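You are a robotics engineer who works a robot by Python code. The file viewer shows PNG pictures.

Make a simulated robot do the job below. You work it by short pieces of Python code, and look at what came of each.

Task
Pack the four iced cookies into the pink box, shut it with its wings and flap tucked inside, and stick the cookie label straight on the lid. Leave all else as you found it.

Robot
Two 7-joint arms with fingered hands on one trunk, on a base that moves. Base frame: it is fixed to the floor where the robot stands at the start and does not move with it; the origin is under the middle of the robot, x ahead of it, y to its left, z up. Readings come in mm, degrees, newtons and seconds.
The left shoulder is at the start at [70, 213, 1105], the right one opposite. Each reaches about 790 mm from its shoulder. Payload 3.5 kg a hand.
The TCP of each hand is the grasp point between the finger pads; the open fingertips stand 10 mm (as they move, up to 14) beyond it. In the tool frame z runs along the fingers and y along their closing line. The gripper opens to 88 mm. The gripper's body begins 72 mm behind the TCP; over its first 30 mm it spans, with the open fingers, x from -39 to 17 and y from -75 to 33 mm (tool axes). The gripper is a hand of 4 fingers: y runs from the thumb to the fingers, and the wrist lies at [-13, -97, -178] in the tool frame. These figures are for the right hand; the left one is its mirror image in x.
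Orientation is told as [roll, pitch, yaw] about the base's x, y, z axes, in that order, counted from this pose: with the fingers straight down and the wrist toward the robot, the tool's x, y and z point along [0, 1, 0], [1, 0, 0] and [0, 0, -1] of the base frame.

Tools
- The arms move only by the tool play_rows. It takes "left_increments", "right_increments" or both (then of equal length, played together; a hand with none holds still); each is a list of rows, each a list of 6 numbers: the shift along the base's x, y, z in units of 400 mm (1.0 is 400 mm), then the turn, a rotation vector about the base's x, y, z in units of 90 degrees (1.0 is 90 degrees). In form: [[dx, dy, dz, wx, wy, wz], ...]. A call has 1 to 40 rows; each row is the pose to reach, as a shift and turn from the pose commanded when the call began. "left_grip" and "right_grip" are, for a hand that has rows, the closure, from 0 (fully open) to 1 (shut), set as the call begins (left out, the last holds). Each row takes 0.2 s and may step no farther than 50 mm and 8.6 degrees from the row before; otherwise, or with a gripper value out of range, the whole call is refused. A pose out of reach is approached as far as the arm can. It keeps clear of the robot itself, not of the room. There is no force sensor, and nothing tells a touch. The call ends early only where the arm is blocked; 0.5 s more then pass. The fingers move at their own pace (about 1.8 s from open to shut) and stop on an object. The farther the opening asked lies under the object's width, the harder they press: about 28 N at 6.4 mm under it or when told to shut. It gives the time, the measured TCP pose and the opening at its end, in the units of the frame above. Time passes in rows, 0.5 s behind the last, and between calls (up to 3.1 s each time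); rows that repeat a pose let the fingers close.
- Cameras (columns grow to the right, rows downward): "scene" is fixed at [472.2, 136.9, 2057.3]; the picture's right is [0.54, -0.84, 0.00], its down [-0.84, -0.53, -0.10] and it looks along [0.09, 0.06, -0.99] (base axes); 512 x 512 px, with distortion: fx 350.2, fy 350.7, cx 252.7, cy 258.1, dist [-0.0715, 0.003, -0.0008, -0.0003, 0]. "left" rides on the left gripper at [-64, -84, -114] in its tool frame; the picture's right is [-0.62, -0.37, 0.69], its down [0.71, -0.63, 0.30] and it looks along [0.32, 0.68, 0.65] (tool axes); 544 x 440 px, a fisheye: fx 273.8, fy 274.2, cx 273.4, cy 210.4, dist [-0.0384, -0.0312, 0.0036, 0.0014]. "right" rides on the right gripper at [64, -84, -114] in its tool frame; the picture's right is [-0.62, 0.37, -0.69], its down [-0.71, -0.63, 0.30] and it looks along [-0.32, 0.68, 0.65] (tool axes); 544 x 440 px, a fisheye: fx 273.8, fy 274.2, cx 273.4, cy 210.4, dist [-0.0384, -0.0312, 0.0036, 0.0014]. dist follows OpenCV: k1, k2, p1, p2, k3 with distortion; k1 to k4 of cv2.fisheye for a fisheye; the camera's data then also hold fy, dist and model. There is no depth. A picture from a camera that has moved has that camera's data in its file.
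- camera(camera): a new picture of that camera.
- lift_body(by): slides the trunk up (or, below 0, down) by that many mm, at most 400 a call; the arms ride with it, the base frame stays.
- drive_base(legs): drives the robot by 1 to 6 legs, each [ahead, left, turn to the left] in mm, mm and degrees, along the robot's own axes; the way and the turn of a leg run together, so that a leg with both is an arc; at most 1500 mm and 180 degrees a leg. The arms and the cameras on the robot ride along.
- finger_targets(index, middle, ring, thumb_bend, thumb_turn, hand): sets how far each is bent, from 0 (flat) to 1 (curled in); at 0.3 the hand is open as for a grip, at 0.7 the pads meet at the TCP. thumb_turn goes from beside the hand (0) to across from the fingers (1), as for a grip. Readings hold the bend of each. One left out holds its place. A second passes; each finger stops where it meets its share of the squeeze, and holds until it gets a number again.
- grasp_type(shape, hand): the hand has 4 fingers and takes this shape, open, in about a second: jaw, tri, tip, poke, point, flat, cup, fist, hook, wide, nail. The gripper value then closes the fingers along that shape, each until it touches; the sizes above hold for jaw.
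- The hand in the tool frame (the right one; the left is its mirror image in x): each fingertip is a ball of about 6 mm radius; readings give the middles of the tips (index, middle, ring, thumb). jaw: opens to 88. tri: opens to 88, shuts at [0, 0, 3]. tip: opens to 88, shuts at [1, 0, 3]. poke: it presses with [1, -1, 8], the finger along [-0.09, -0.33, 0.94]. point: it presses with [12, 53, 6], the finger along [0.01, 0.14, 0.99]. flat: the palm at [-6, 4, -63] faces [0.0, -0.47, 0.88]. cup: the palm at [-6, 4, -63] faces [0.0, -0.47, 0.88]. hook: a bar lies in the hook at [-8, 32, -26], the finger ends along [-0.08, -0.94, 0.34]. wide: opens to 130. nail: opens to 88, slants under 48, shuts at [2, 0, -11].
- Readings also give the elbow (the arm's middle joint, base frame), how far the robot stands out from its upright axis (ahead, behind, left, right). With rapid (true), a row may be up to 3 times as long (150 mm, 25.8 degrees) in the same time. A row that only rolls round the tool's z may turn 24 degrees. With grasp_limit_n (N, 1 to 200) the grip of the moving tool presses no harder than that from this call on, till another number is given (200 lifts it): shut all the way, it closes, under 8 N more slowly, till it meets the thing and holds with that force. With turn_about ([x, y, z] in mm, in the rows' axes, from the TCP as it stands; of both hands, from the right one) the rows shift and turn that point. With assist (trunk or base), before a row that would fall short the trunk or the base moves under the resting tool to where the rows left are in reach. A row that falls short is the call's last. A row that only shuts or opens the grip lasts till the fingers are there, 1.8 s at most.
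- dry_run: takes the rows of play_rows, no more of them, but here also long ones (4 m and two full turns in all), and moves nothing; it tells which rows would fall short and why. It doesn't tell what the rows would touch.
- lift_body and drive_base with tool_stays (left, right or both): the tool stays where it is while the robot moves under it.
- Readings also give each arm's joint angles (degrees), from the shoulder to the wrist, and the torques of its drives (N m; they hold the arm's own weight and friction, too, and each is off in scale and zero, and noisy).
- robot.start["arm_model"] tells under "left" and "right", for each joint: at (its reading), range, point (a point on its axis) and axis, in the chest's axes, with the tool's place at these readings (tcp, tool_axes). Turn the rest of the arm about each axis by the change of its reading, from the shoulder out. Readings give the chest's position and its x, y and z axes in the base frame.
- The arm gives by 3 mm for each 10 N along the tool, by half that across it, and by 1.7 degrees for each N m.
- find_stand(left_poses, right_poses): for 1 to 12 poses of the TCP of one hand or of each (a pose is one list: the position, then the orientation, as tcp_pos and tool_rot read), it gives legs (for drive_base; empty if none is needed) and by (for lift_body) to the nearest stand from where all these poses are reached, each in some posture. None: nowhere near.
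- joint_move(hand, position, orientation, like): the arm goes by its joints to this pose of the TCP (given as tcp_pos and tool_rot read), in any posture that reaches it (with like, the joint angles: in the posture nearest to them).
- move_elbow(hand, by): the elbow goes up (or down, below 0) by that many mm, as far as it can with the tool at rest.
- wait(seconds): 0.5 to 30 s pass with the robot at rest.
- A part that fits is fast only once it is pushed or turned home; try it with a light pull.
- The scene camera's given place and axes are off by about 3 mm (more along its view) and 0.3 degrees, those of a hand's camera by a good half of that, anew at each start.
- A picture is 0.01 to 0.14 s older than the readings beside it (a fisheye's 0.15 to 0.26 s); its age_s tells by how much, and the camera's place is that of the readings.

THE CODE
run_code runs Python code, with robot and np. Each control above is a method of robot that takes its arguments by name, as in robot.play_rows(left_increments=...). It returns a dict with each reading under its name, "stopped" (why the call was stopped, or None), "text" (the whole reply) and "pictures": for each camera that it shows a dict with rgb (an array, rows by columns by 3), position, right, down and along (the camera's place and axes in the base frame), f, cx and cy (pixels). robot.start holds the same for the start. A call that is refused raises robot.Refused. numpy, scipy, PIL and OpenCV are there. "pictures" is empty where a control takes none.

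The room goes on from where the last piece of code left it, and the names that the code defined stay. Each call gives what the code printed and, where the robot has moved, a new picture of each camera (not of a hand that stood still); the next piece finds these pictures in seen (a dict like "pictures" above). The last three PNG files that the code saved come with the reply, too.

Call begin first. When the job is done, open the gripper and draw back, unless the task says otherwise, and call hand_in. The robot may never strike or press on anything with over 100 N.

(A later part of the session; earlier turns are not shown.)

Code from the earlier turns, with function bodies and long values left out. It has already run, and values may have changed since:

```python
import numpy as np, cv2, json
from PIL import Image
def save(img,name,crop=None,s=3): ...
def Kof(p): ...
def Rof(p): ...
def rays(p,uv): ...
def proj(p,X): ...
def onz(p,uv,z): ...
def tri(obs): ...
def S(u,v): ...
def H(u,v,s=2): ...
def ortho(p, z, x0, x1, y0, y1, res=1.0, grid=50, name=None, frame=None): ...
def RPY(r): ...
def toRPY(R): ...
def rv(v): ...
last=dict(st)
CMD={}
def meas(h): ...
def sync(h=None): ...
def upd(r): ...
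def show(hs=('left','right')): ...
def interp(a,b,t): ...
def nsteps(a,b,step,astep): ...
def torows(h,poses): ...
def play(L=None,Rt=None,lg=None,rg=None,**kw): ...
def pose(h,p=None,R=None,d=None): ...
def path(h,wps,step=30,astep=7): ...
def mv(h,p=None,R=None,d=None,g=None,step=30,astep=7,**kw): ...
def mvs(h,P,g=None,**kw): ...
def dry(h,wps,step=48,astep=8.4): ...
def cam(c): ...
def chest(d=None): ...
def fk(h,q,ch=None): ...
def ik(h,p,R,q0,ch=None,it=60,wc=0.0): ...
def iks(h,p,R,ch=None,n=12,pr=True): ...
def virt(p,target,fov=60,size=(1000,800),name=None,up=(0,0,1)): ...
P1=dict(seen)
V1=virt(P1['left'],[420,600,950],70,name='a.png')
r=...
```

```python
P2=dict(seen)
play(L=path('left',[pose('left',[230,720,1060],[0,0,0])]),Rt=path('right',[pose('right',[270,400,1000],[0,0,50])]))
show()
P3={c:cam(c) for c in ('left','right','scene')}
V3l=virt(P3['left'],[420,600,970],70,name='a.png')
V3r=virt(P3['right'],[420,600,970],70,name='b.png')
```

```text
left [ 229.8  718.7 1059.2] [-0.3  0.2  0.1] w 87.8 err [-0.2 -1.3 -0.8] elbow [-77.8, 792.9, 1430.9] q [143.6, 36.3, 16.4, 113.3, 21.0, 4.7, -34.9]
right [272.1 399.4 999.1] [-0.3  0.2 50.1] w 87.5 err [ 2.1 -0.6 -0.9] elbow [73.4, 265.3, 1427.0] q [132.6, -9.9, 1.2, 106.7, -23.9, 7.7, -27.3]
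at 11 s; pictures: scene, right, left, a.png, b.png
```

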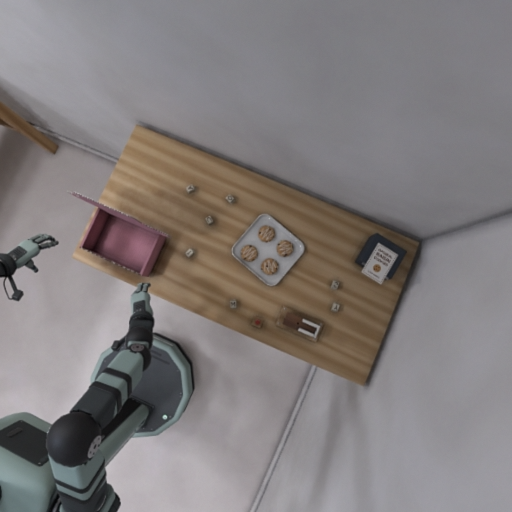

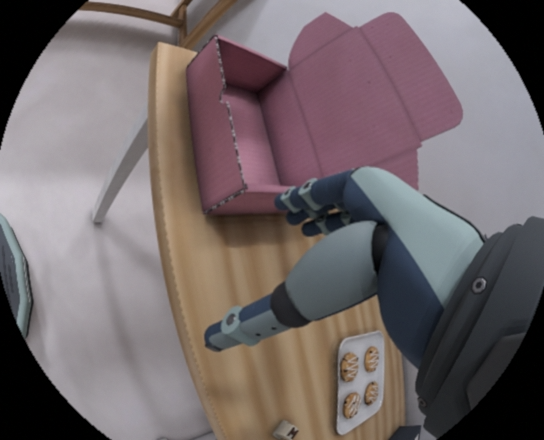

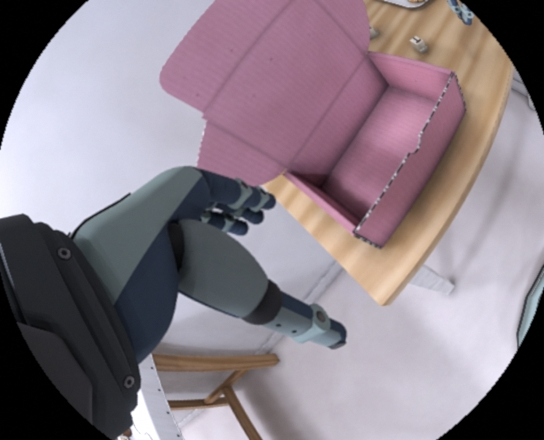

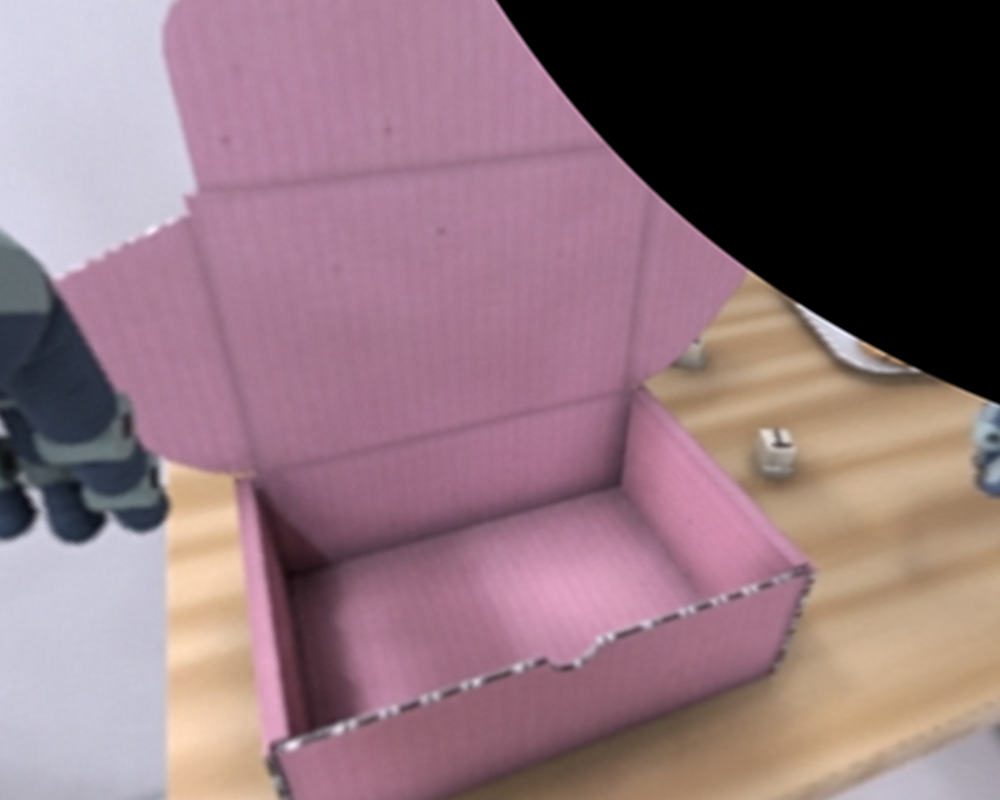

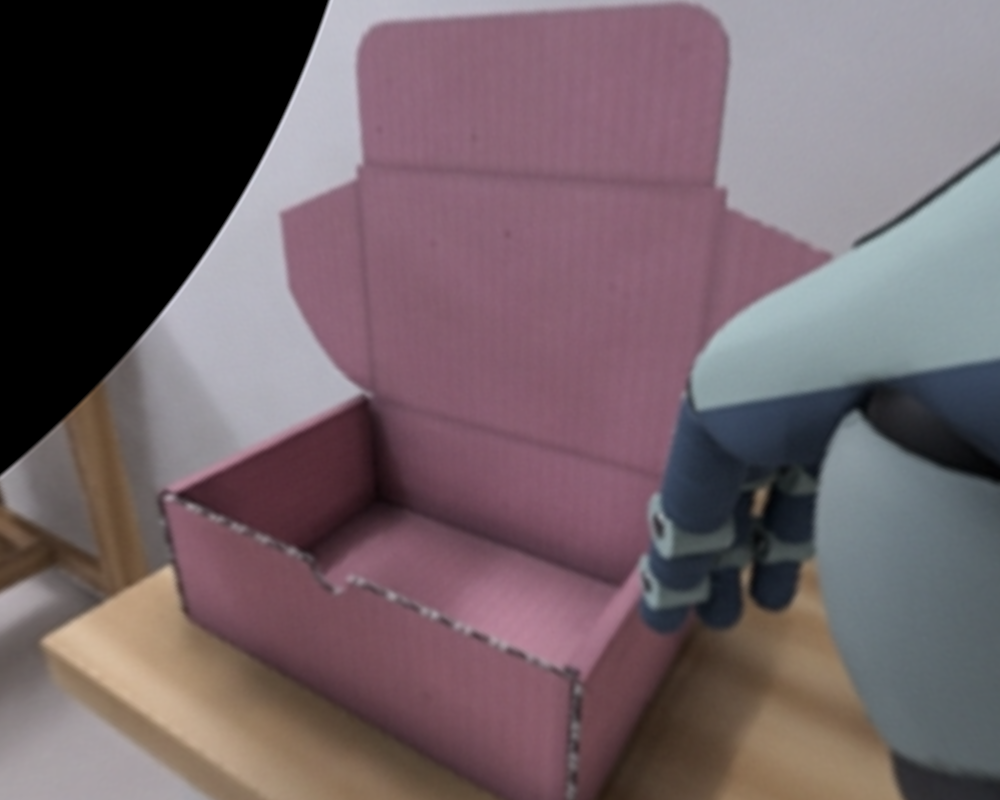

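```python
pts={
'FLtop':[(V3l,(273,745)),(V3r,(162,493)),(V1,(254,541))],
'FRtop':[(V3l,(813,567)),(V3r,(579,672)),(V1,(619,613))],
'hingeL':[(V3l,(253,476)),(V3r,(370,396)),(V1,(318,321))],
'hingeR':[(V3l,(636,388)),(V1,(640,387))],
'lidTL':[(V3l,(186,196)),(V3r,(357,166))],
'lidTR':[(V3r,(726,189)),(V1,(697,317))],
'wingRtip':[(V3r,(833,257)),(V1,(815,360))],
'dot1':[(V3l,(441,231)),(V3r,(508,233))],
'dot2':[(V3l,(227,140)),(V3r,(380,130))],
'dot3':[(V3l,(388,130)),(V3r,(474,137))],
'BLin':[(V3l,(290,578)),(V3r,(380,500)),(V1,(345,353))],
'BRin':[(V3l,(620,486)),(V1,(618,404))],
'notch':[(V3l,(569,665)),(V3r,(335,590))],
}
X={}
for k,o in pts.items():
    X[k],e=tri(o);print(k,X[k],e)
d=X['FLtop']-X['FRtop'];print(np.linalg.norm(d),np.degrees(np.arctan2(-d[0],d[1])))
d=X['lidTL']-X['lidTR'];print(np.linalg.norm(d),np.degrees(np.arctan2(-d[0],d[1])))
```

```text
FLtop [286.8 709.2 932.5] [2.7 2.5 4.8]
FRtop [324.2 482.4 933.4] [2.4 2.4 3.1]
hingeL [432.  727.6 932.8] [3.4 2.8 5.6]
hingeR [460.4 516.  938.2] [3.7 3.7]
lidTL [ 434.   721.3 1075.5] [0.3 0.3]
lidTR [ 467.7  517.9 1075.2] [3.5 3.5]
wingRtip [ 470.8  462.9 1055.9] [4.6 4.6]
dot1 [ 449.6  621.1 1047.1] [0.8 0.8]
dot2 [ 436.5  702.  1095. ] [0.4 0.4]
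dot3 [ 446.2  640.9 1093. ] [0.6 0.6]
BLin [430.3 723.6 856.7] [4.8 3.1 7. ]
BRin [462.5 517.7 860.4] [4.6 4.6]
notch [306.9 594.3 919.3] [1.1 1.1]
229.81663943330395 9.368707320470179
206.13716558689808 9.411476336524652
at 11 s; pictures: none, as the robot has not moved
```

```python
for k,o in pts.items():
    o=[a for a in o if a[0] is not V1]
    if len(o)>1:
        X[k],e=tri(o);print(k,X[k],e)
YAW=9.3
def Fr(a=YAW): return rv([0,0,a])
def plane(p,o,ex,ey,a0,a1,b0,b1,res=0.35,grid=20,name=None):
    # picture right = ex (a), up = ey (b)
    A,B=np.meshgrid(np.arange(a0,a1,res),np.arange(b1,b0,-res))
    Xp=np.array(o)+A.reshape(-1,1)*np.array(ex)+B.reshape(-1,1)*np.array(ey)
    uv=proj(p,Xp).astype(np.float32)
    im=cv2.remap(p['rgb'],uv[:,0].reshape(A.shape),uv[:,1].reshape(A.shape),cv2.INTER_CUBIC).copy()
    if grid:
        ov=im.copy()
        for g in np.arange(np.ceil(b0/grid)*grid,b1,grid):
            r=int(round((b1-g)/res)); cv2.line(ov,(0,r),(im.shape[1],r),(0,255,255),1)
            for t in (im,ov): cv2.putText(t,'%d'%g,(2,r-2),0,0.4,(255,255,0),1)
        for g in np.arange(np.ceil(a0/grid)*grid,a1,grid):
            c=int(round((g-a0)/res)); cv2.line(ov,(c,0),(c,im.shape[0]),(0,255,255),1)
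            for t in (im,ov): cv2.putText(t,'%d'%g,(c+2,12),0,0.4,(255,255,0),1)
        im=cv2.addWeighted(im,0.75,ov,0.25,0)
    if name: Image.fromarray(im).save(name)
    return im
F=Fr()
for k in X: print(k,(X[k]-[449.6,621.1,0])@F)
plane(P3['right'],[449.6,621.1,0],-F[:,1],[0,0,1],-180,180,840,1170,name='a.png')
plane(P3['left'],[449.6,621.1,0],-F[:,1],[0,0,1],-180,180,840,1170,name='b.png')
plane(P3['left'],[449.6,621.1,931],-F[:,1],F[:,0],-150,150,-180,30,res=.3,name='c.png')
```

```text
FLtop [287.8 706.6 931.8] [0.2 0.2]
FRtop [323.8 480.6 934.1] [1.7 1.7]
hingeL [432.3 724.2 932.7] [0.9 0.9]
lidTL [ 434.   721.3 1075.5] [0.3 0.3]
dot1 [ 449.6  621.1 1047.1] [0.8 0.8]
dot2 [ 436.5  702.  1095. ] [0.4 0.4]
dot3 [ 446.2  640.9 1093. ] [0.6 0.6]
BLin [429.3 718.6 857.8] [1.3 1.3]
notch [306.9 594.3 919.3] [1.1 1.1]
FLtop [-145.8  110.6  931.8]
FRtop [-146.9 -118.4  934.1]
hingeL [ -0.4 104.5 932.7]
hingeR [  -6.3 -105.5  938.2]
lidTL [   0.8  101.4 1075.5]
lidTR [   1.2 -104.8 1075.2]
wingRtip [  -4.7 -159.5 1055.9]
dot1 [   0.     0.  1047.1]
dot2 [   0.2   82.  1095. ]
dot3 [  -0.2   20.1 1093. ]
BLin [ -4.3  99.5 857.8]
BRin [  -4.  -104.1  860.4]
notch [-145.2   -3.4  919.3]
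at 11 s; pictures: a.png, b.png, c.png
```

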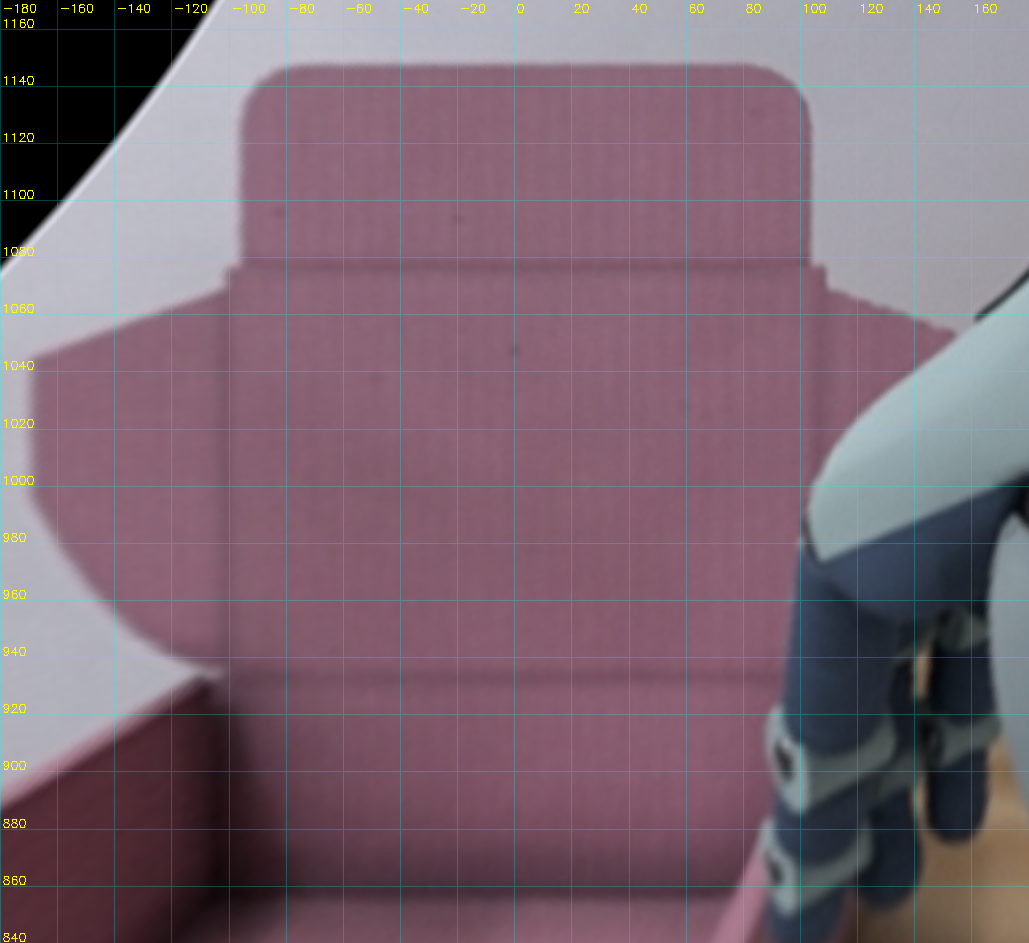

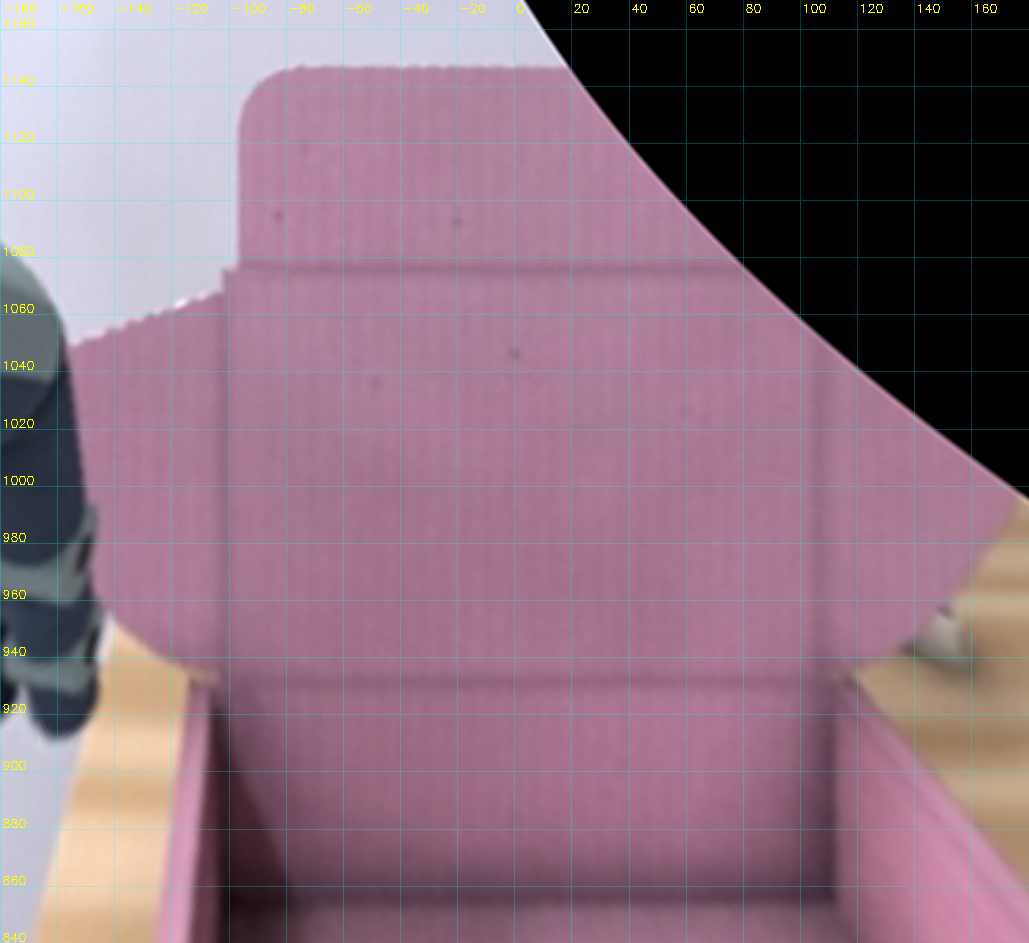

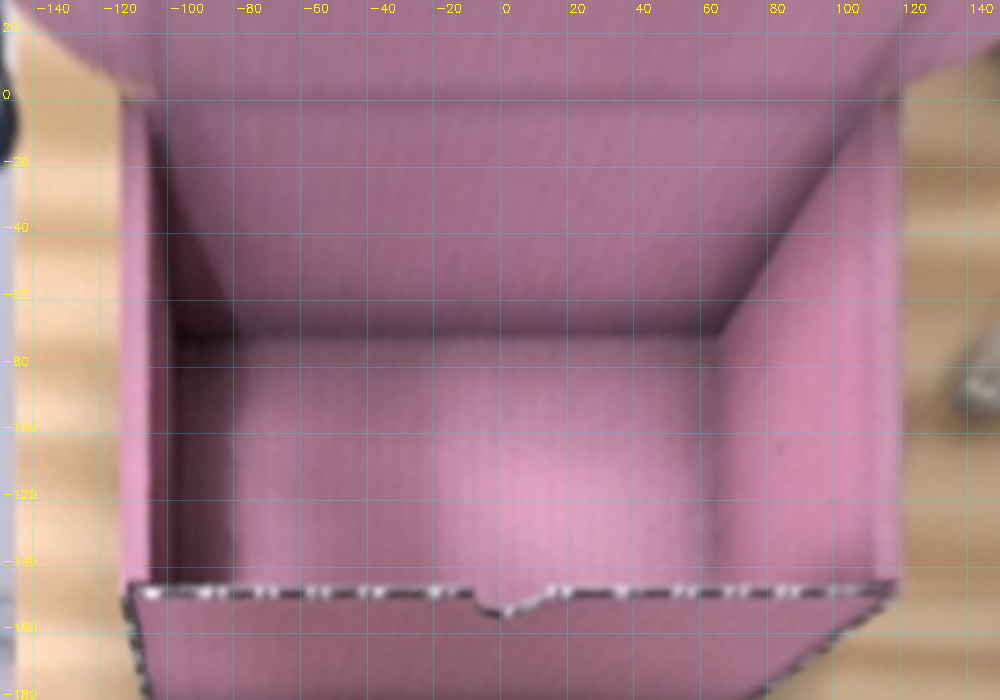

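```python
BO=np.array([450.1,617.8,0.]);BY=9.3
def B(u,v,z): return BO+Fr(BY)@np.array([u,v,z],float)
def toB(X): return (np.asarray(X)-BO)@Fr(BY)
play(L=path('left',[pose('left',[130,850,1080],[0,0,10])]),Rt=path('right',[pose('right',[270,200,1050],[0,0,20])]))
upd(robot.drive_base(legs=[[190,0,0]])); upd(robot.wait(seconds=1)); sync(); show()
print(last['robot x, y, heading'])
mv('right',[560,90,980],[0,0,20]); show(['right'])
Q1=cam('right')
ortho(Q1,862,500,760,40,320,0.3,20,'a.png')
```

```text
left [ 316.6  879.  1078.7] [0.  0.1 9.9] w 87.8 err [0. 0. 0.] elbow [-1.8, 846.0, 1450.7] q [170.3, 44.2, -17.7, 119.4, 13.9, -0.6, -45.1]
right [ 454.3  228.5 1049.2] [-0.1  0.2 20.2] w 87.5 err [0. 0. 0.] elbow [228.6, 202.6, 1481.8] q [146.6, 5.5, -18.2, 123.0, -21.9, 10.1, -24.8]
[-67.8, 407.6, 9.3]
right [560.4  88.7 978.1] [ 0.1  0.3 20.2] w 87.5 err [ 0.4 -1.3 -1.9] elbow [292.1, 106.5, 1374.7] q [122.9, 26.3, -22.4, 82.9, -30.0, -5.9, -31.8]
at 19 s; pictures: scene, right, left, a.png
```

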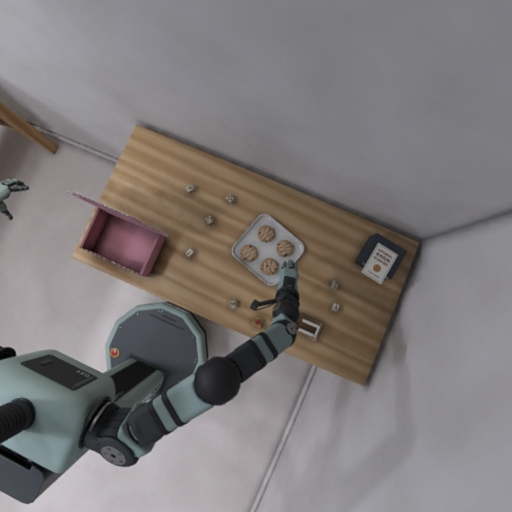

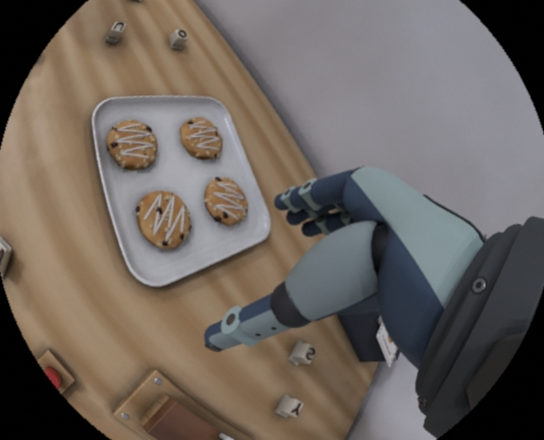

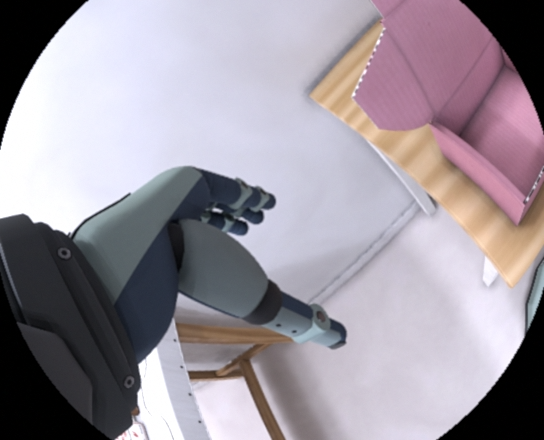

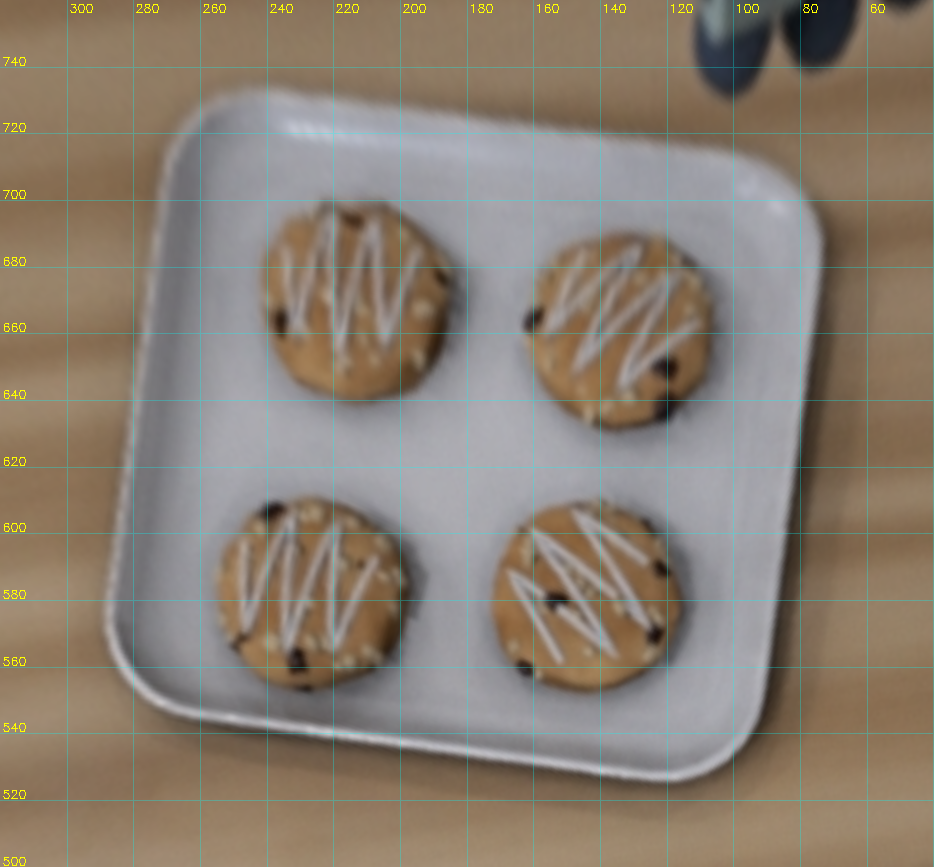

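```python
mv('right',[600,200,930],[0,0,-15]); show(['right'])
Q2=cam('right')
A1=ortho(Q1,862,500,760,40,320,0.3,20,'a.png')
A2=ortho(Q2,862,500,760,40,320,0.3,20,'b.png')
virt(Q2,[620,180,860],60,name='c.png');
```

```text
right [602.1 201.9 928.6] [ -0.1   0.1 -14.9] w 87.5 err [ 2.1  1.9 -1.4] elbow [321.6, 214.5, 1341.8] q [113.0, 6.9, -2.5, 80.8, 10.3, 3.8, 14.2]
at 21 s; pictures: scene, right, a.png, b.png, c.png
```

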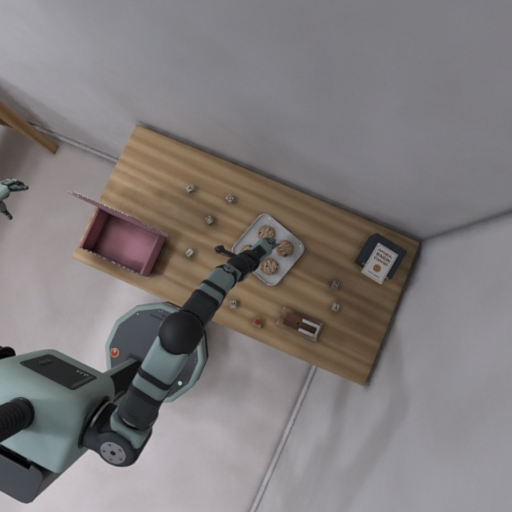

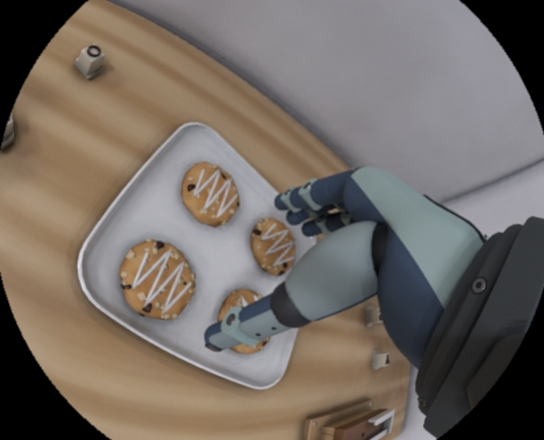

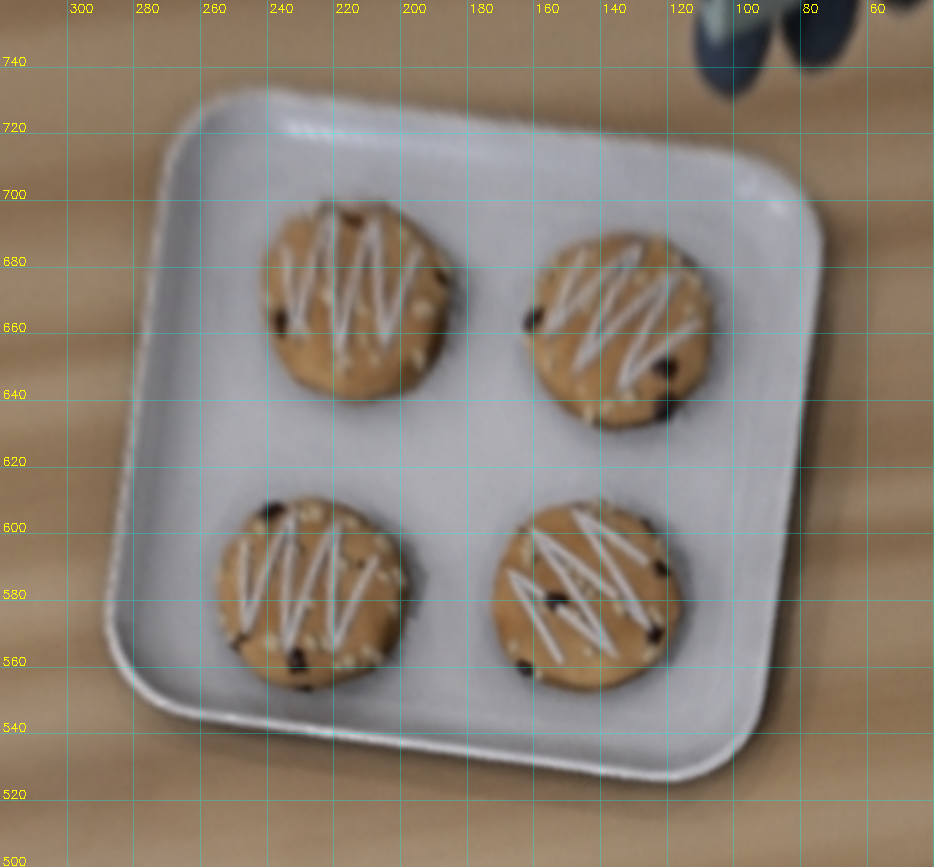

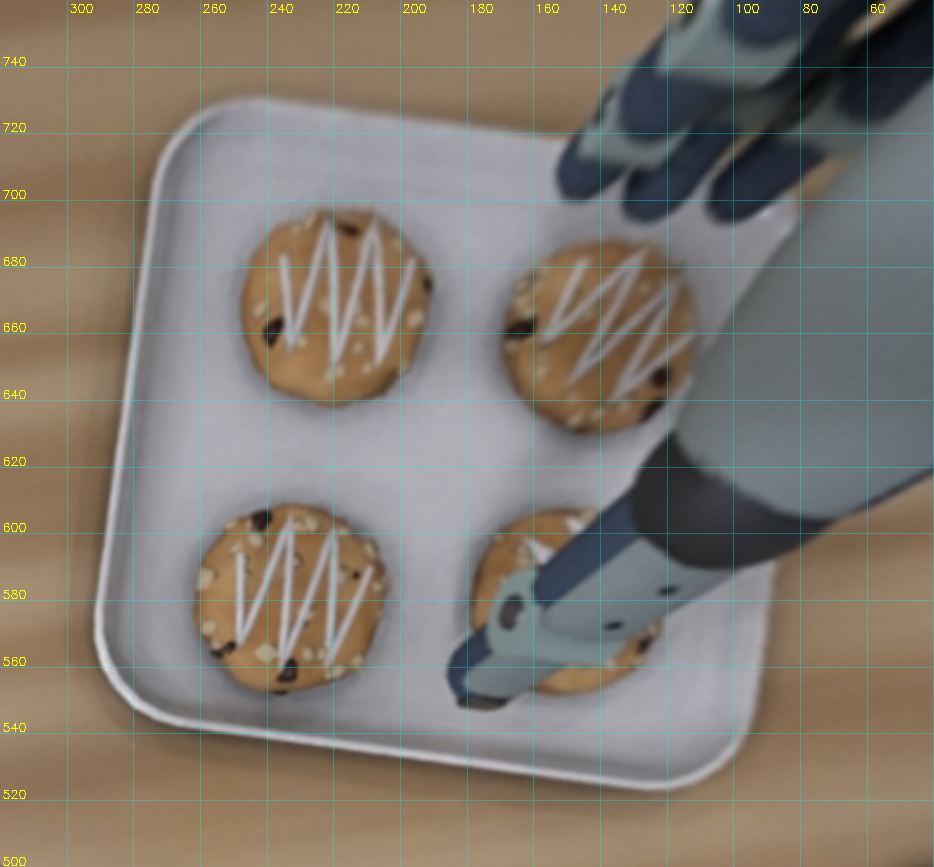

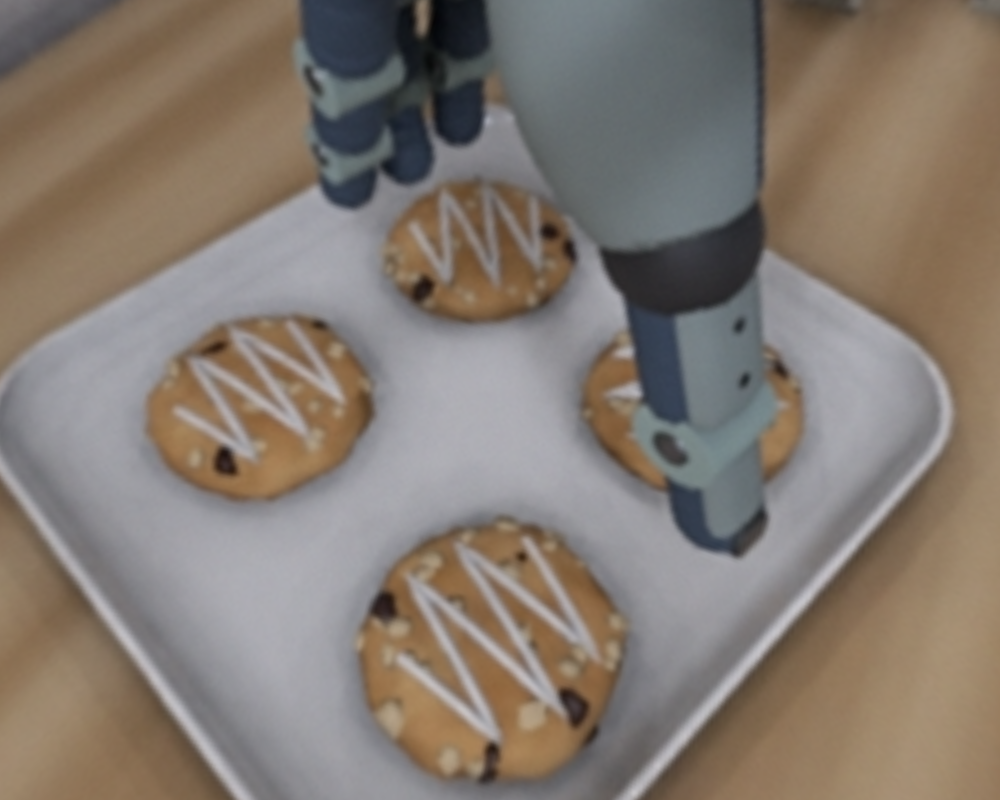

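```python
def o2(p,c,r,z=862,x1=760,y1=320,res=.3): return (p,proj(p,[x1-r*res,y1-c*res,z])[0])
for n,a,b in [('ice',(286,650),(284,668)),('ice',(335,648),(329,665)),('ice',(340,348),(335,365)),('raisin',(281,322),(273,333)),('raisin',(665,367),(661,377)),('edge raisin',(305,687),(281,692)),('raisin',(533,321),(520,328)),
  ('cNL',(312,594),(290,598)),('cFL',(358,303),(336,308)),('cFR',(621,331),(600,336)),('cNR',(586,596),(568,601)),('rim',(107,620),(98,630))]:
    print(n,*tri([o2(Q1,*a),o2(Q2,*b)]))
for p,r in [([582,232,858],[0,0,40]),([580,148,858],[0,0,40]),([669,216,858],[0,0,40]),([661,137,858],[0,0,40]),(B(-50,40,862),[0,0,80]),(B(-100,-40,862),[0,0,90]),(B(-100,40,1000),[0,0,90])]:
    print(p,r); iks('right',p,r,n=4)
```

```text
ice [561.8 234.1 863.6] [2.6 2.6]
ice [562.9 220.1 862.1] [2.6 2.6]
ice [653.6 218.3 861.2] [2.2 2.2]
raisin [663.8 236.9 859.3] [1.5 1.5]
raisin [648.4 120.7 862. ] [1.2 1.2]
edge raisin [555.  232.7 854.4] [2.1 2.1]
raisin [665.6 160.8 858.3] [1.1 1.1]
cNL [584.  230.1 854.6] [1.6 1.6]
cFL [674.9 215.7 853.9] [1.2 1.2]
cFR [664.8 134.2 855.7] [1.1 1.1]
cNR [582.2 145.  857.2] [1.4 1.4]
rim [573.2 289.9 859.9] [1.9 1.9]
[582, 232, 858] [0, 0, 40]
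  q [ 93.4  33.6  29.8  65.2  -2.2 -12.1 -66.5] margin 57 elbow [ 314.   102.7 1243.5]
  q [ 96.5  17.8  -5.1  62.1 -30.   -6.1 -37.4] margin 41 elbow [ 331.1  165.  1256.6]
  q [  44.2  -10.9 -133.2   64.7  -12.4   77.    98.8] margin 12 elbow [ 248.6  280.8 1056.4]
[580, 148, 858] [0, 0, 40]
  q [ 92.2  40.4  25.7  59.1  -8.7 -20.7 -69.3] margin 57 elbow [ 298.1   69.4 1236.3]
  q [ 92.8  26.8  -8.4  53.4 -38.3 -12.2 -39. ] margin 46 elbow [ 319.4  118.3 1237.5]
  q [  45.9   -0.9 -125.8   59.4   -0.1   80.6  102.4] margin 21 elbow [ 262.   228.3 1059.7]
[669, 216, 858] [0, 0, 40]
  none
[661, 137, 858] [0, 0, 40]
  none
[394.3 649.2 862. ] [0, 0, 80]
  q [ 82.7  -8.7  59.1  60.3  23.1  -4.8 -83.5] margin 14 elbow [ 307.3  324.6 1202. ]
[357.9 562.2 862. ] [0, 0, 90]
  q [ 93.2   3.4  45.   86.    8.4  -2.9 -84. ] margin 26 elbow [ 330.4  261.7 1249.1]
[ 345.   641.1 1000. ] [0, 0, 90]
  q [105.8  -2.5  62.4  85.5  25.6  -9.6 -73.1] margin 20 elbow [ 314.7  295.3 1320.1]
at 21 s; pictures: none, as the robot has not moved
```

```python
mv('right',[520,220,1060],[0,0,35])
upd(robot.lift_body(by=-50)); upd(robot.drive_base(legs=[[50,-40,0]])); upd(robot.wait(seconds=1)); sync(); show()
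upd(robot.grasp_type(shape='tri',hand='right'))
print(last['right_gripper_width'],last['right_fingertips'],last['right_bend'])
for g in (0.2,0.35,0.45):
    mvs('right',[CMD['right']]*3,g=g)
    print(g,last['right_gripper_width'],last['right_fingertips'],last['right_bend'])
for p,r in [([669,216,858],[0,0,40]),([661,137,858],[0,0,40]),(B(-50,40,862),[0,0,80]),(B(-100,-40,862),[0,0,90]),(B(-100,40,1000),[0,0,90])]:
    print(p,r); iks('right',p,r,n=4)
```

```text
left [ 371.7  848.5 1028.9] [ 0.   0.1 10. ] w 87.8 err [0. 0. 0.] elbow [51.4, 818.0, 1401.0] q [170.3, 44.3, -17.7, 119.4, 13.9, -0.6, -45.1]
right [ 575.1  192.8 1010.4] [ 0.2  0.  34.9] w 87.5 err [0. 0. 0.] elbow [305.8, 132.5, 1406.3] q [140.1, 14.1, -16.5, 102.2, -26.8, -7.8, -36.7]
86.2 [[6.2, 48.9, 2.0], [-7.2, 49.4, 3.1], [-20.2, -6.4, -40.4], [-0.6, -50.1, 1.2]] [0.31, 0.3, 0.91, 0.3, 0.97]
0.2 70.5 [[6.6, 40.3, 3.9], [-6.8, 40.6, 4.0], [-21.2, -5.5, -45.9], [0.1, -40.8, 3.6]] [0.38, 0.38, 0.95, 0.39, 0.99]
0.35 58.1 [[7.7, 34.6, 3.6], [-7.8, 33.5, 2.8], [-21.2, -5.5, -45.9], [0.9, -35.4, 2.8]] [0.44, 0.44, 0.95, 0.44, 0.99]
0.45 47.0 [[6.9, 30.5, 3.6], [-7.8, 29.8, 3.3], [-21.2, -5.5, -46.4], [0.0, -30.1, 2.3]] [0.48, 0.49, 0.95, 0.5, 1.0]
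[669, 216, 858] [0, 0, 40]
  q [ 97.1  31.3  33.6  60.6   4.5 -18.1 -66.1] margin 54 elbow [ 374.1   84.6 1212.5]
  q [100.8  18.5   0.9  58.5 -23.9 -14.9 -38. ] margin 42 elbow [ 385.4  133.4 1228.3]
  q [  51.7   -9.1 -138.2   58.7  -22.6   77.5   96. ] margin 9 elbow [ 330.5  246.8 1038.6]
[661, 137, 858] [0, 0, 40]
  q [ 97.   39.9  32.8  58.9   2.5 -24.1 -72.7] margin 57 elbow [ 356.6   43.6 1208.8]
  q [ 99.7  26.7  -3.   55.  -31.1 -19.  -40.9] margin 50 elbow [ 375.8   90.8 1220. ]
  q [  50.1   -0.5 -132.3   58.9   -2.7   83.1  107.1] margin 15 elbow [ 332.5  200.3 1029.7]
[394.3 649.2 862. ] [0, 0, 80]
  q [ 73.   -6.8  89.8  68.9  46.9  15.6 -96.7] margin 16 elbow [ 356.7  287.7 1119.2]
  q [ 85.9  -9.4  69.5  72.   33.6   5.3 -79.4] margin 14 elbow [ 363.3  300.  1173.3]
[357.9 562.2 862. ] [0, 0, 90]
  q [ 95.7   3.4  57.   97.4  20.7   5.9 -79.3] margin 26 elbow [ 384.8  234.8 1218.1]
[ 345.   641.1 1000. ] [0, 0, 90]
  q [110.2  -6.3  72.   90.1  34.   -6.7 -65.4] margin 17 elbow [ 356.1  283.9 1295.8]
at 32 s; pictures: scene, right, left
```

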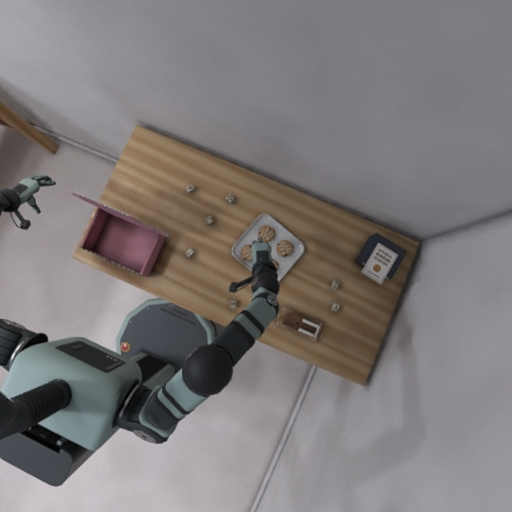

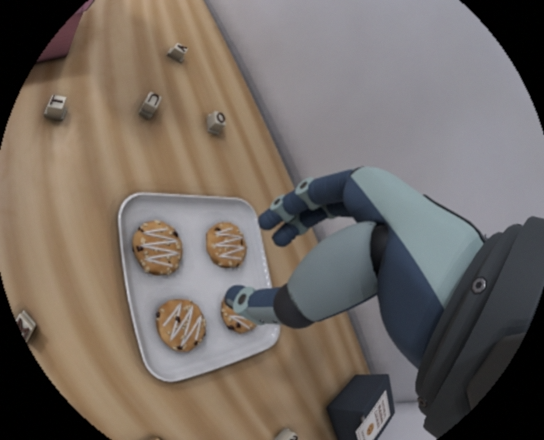

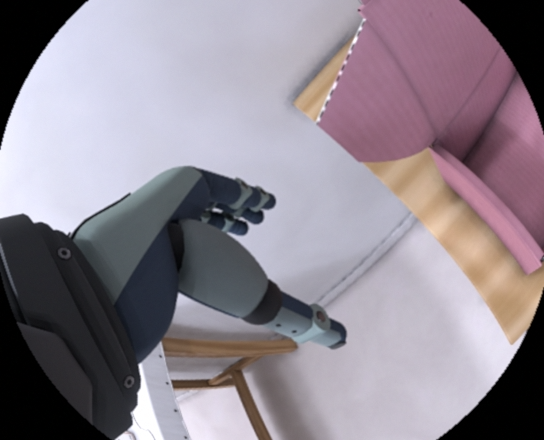

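```python
def fix(h,p,R=None,tol=0.8):
    # one correcting step so the measured pose comes to the wanted one
    pm,Rm=meas(h); e=np.array(p,float)-pm
    Rn=CMD[h][1]
    if R is not None:
        R=np.array(R,float); R=RPY(R) if R.shape==(3,) else R
        Rn=R@Rm.T@Rn
    if np.linalg.norm(e)>tol or R is not None: mvs(h,[(CMD[h][0]+e,Rn)]*2)
def tips(h):
    p,R=meas(h); return p+np.array(last[h+'_fingertips'])@R.T
mv('right',[584,230,930],[0,0,55],g=0.18)
mv('right',[584,230,890],step=15); fix('right',[584,230,890],[0,0,55]); show(['right'])
Q=cam('right'); print(tips('right'))
ortho(Q,855,520,660,150,310,0.2,10,'a.png');
```

```text
right [582.9 230.6 890.6] [ 0.  -0.3 55.2] w 72.1 err [ 0.2 -1.2 -0.4] elbow [369.3, 135.6, 1300.0] q [116.0, 16.1, -10.2, 85.8, -35.9, -8.5, -52.4]
[[601.  269.1 887.1]
 [612.8 261.4 888. ]
 [596.6 213.2 936.6]
 [558.7 195.8 888.5]]
at 35 s; pictures: scene, right, a.png
```

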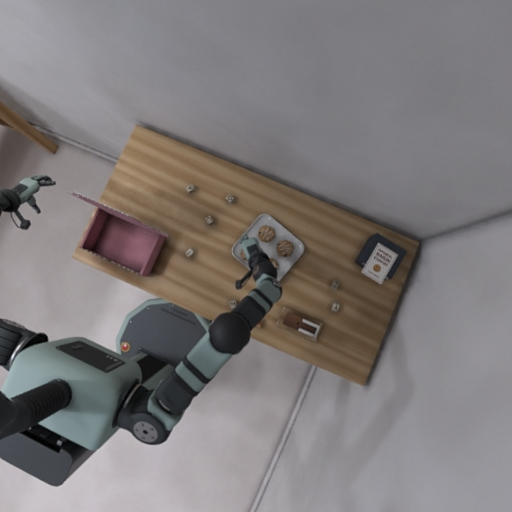

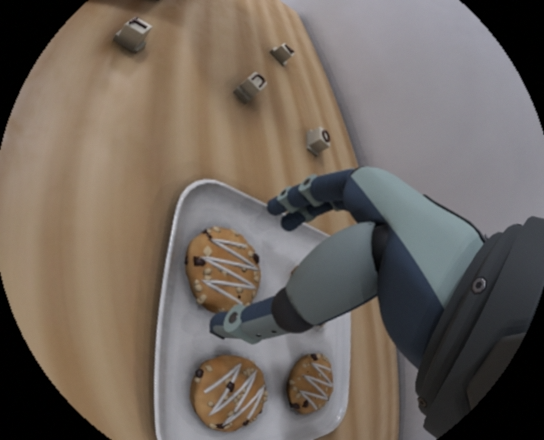

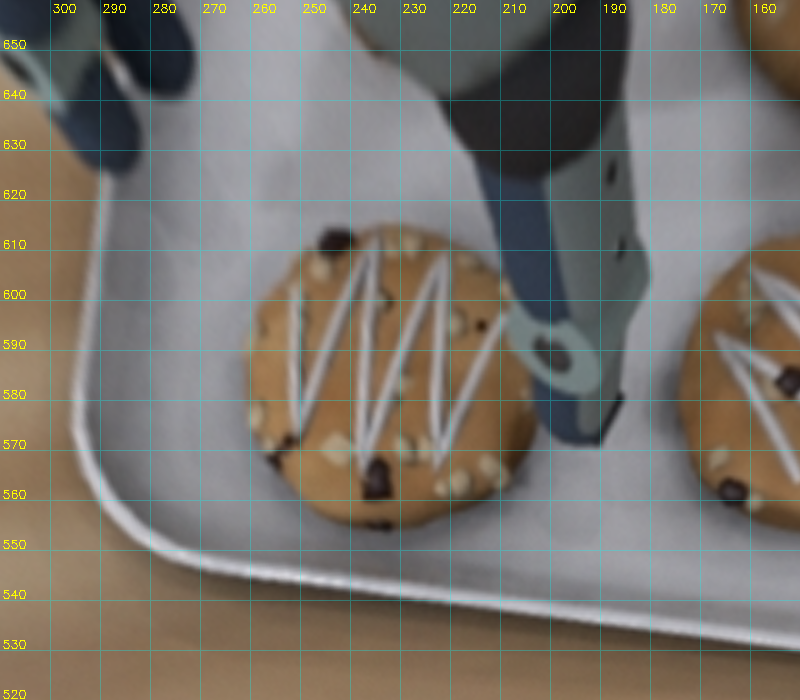

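```python
off=CMD['right'][0]-meas('right')[0]
for z in (870,865,862):
    mv('right',np.array([584,231.5,z])+off,step=8); print(z,last['right_tcp_pos'],last['right_joint torques'],last['right_fingertips'])
mvs('right',[CMD['right']]*8,g=0.6,grasp_limit_n=5)
show(['right']); print(last['right_fingertips'],last['right_joint torques'])
Q=cam('right'); virt(Q,[584,231,860],50,name='a.png');
```

```text
870 [584.2, 230.9, 869.9] [10.21, -1.23, 0.42, -2.04, -0.84, 0.33, 0.03] [[7.1, 41.9, 3.7], [-7.0, 42.3, 2.8], [-21.2, -6.2, -46.0], [0.0, -42.4, 1.9]]
865 [584.6, 229.5, 865.5] [9.89, -0.89, 0.54, -1.97, -0.89, 0.34, -0.02] [[7.1, 41.9, 3.7], [-7.0, 42.3, 2.8], [-21.2, -6.2, -46.0], [0.0, -42.4, 1.9]]
862 [583.7, 231.9, 862.7] [8.92, -0.91, 0.54, -2.26, -0.6, 0.24, 0.01] [[7.1, 41.9, 3.7], [-7.0, 42.3, 2.8], [-21.2, -6.2, -46.0], [0.0, -42.4, 1.9]]
right [584.8 231.7 864.4] [-0.1 -0.3 55.2] w 45.3 err [ 1. -1.  2.] elbow [377.8, 138.4, 1279.7] q [111.1, 16.4, -9.0, 82.4, -36.0, -7.2, -52.8]
[[6.9, 27.5, 2.7], [-7.0, 27.8, 2.9], [-21.3, -5.7, -51.2], [-0.1, -30.0, 3.7]] [8.29, -1.15, 0.13, -1.56, -0.16, 0.01, 0.0]
at 39 s; pictures: scene, right, a.png
```

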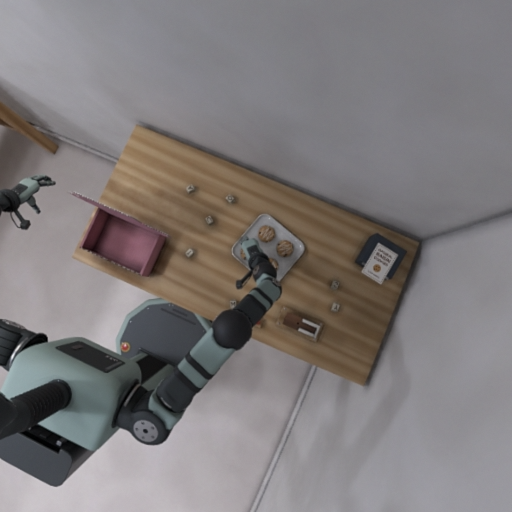

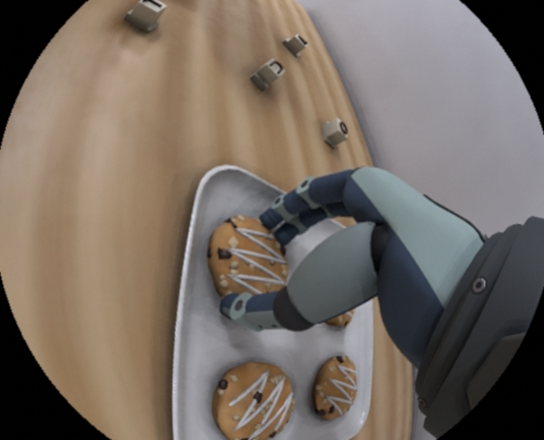

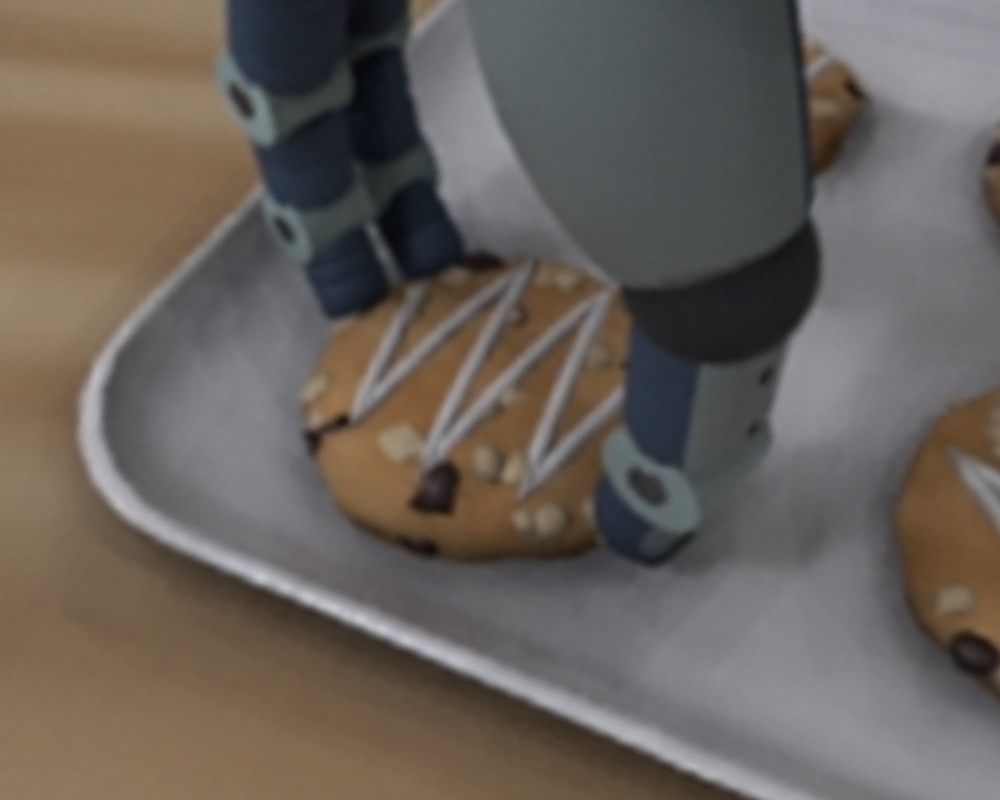

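```python
mv('right',d=[0,0,14],step=4); show(['right']); print(last['right_fingertips'],last['right_joint torques'])
Q=cam('right'); virt(Q,[584,231,865],50,name='a.png');
```

```text
right [583.7 230.9 875.9] [ 0.  -0.2 55.2] w 34.9 err [-0.1 -1.8 -0.5] elbow [375.7, 136.4, 1288.0] q [113.2, 16.4, -9.7, 84.0, -36.1, -7.8, -52.7]
[[6.6, 23.4, 3.0], [-6.5, 22.4, 3.8], [-21.2, -4.9, -49.5], [-0.2, -23.4, 2.2]] [10.22, -1.38, 0.54, -2.26, -0.82, 0.14, 0.04]
at 40 s; pictures: scene, right, a.png
```

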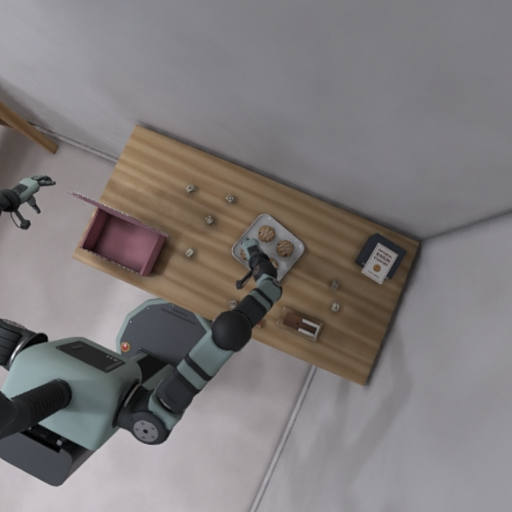

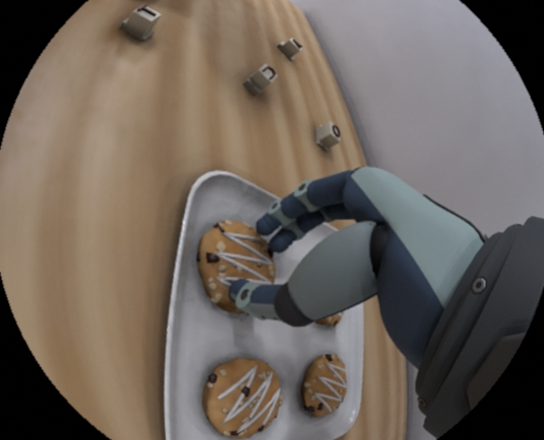

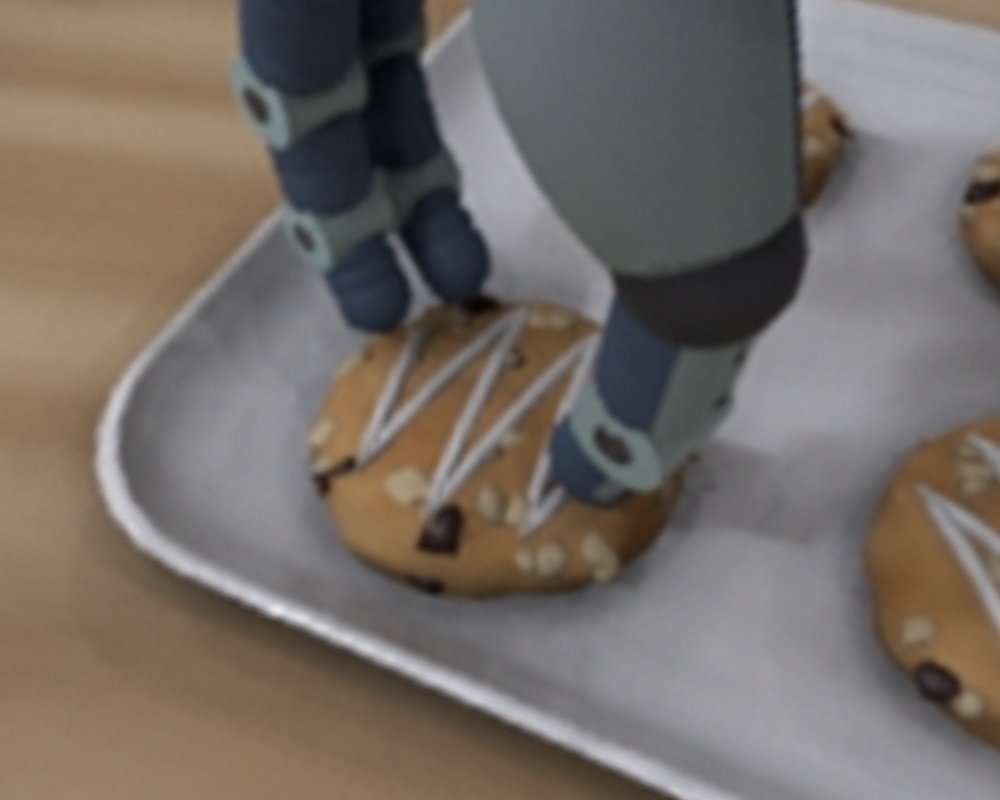

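```python
mvs('right',[CMD['right']]*3,g=0.18)
off=np.array([0,1.2,0.])
for z in (866,863,861,859.5,858,856.5):
    mv('right',np.array([584,231.5,z])+off,step=8); print(z,last['right_tcp_pos'],last['right_tool_rot'],last['right_joint torques'],last['right_fingertips'])
    if last['right_tcp_pos'][2]-z>1.6: break
Q=cam('right'); virt(Q,[584,231,860],50,name='a.png');
```

```text
866 [583.4, 230.1, 866.0] [0.0, -0.3, 55.2] [9.8, -1.62, 0.81, -2.53, -0.72, 0.31, 0.08] [[7.4, 41.9, 2.7], [-6.9, 42.1, 4.2], [-21.1, -6.3, -46.7], [-0.6, -42.7, 1.8]]
863 [583.7, 232.5, 864.2] [-0.1, -0.3, 55.2] [9.31, -1.68, 0.68, -1.96, -0.77, 0.21, -0.03] [[7.4, 41.9, 2.7], [-6.9, 42.1, 4.2], [-21.1, -6.3, -46.7], [-0.6, -42.7, 1.8]]
861 [583.4, 232.5, 863.7] [-0.2, -0.4, 55.2] [8.08, -1.14, 0.51, -1.57, -0.34, -0.17, -0.03] [[7.4, 41.9, 2.7], [-8.1, 42.1, 3.2], [-21.1, -6.3, -46.7], [-0.6, -42.7, 1.8]]
at 43 s; pictures: scene, right, a.png
```

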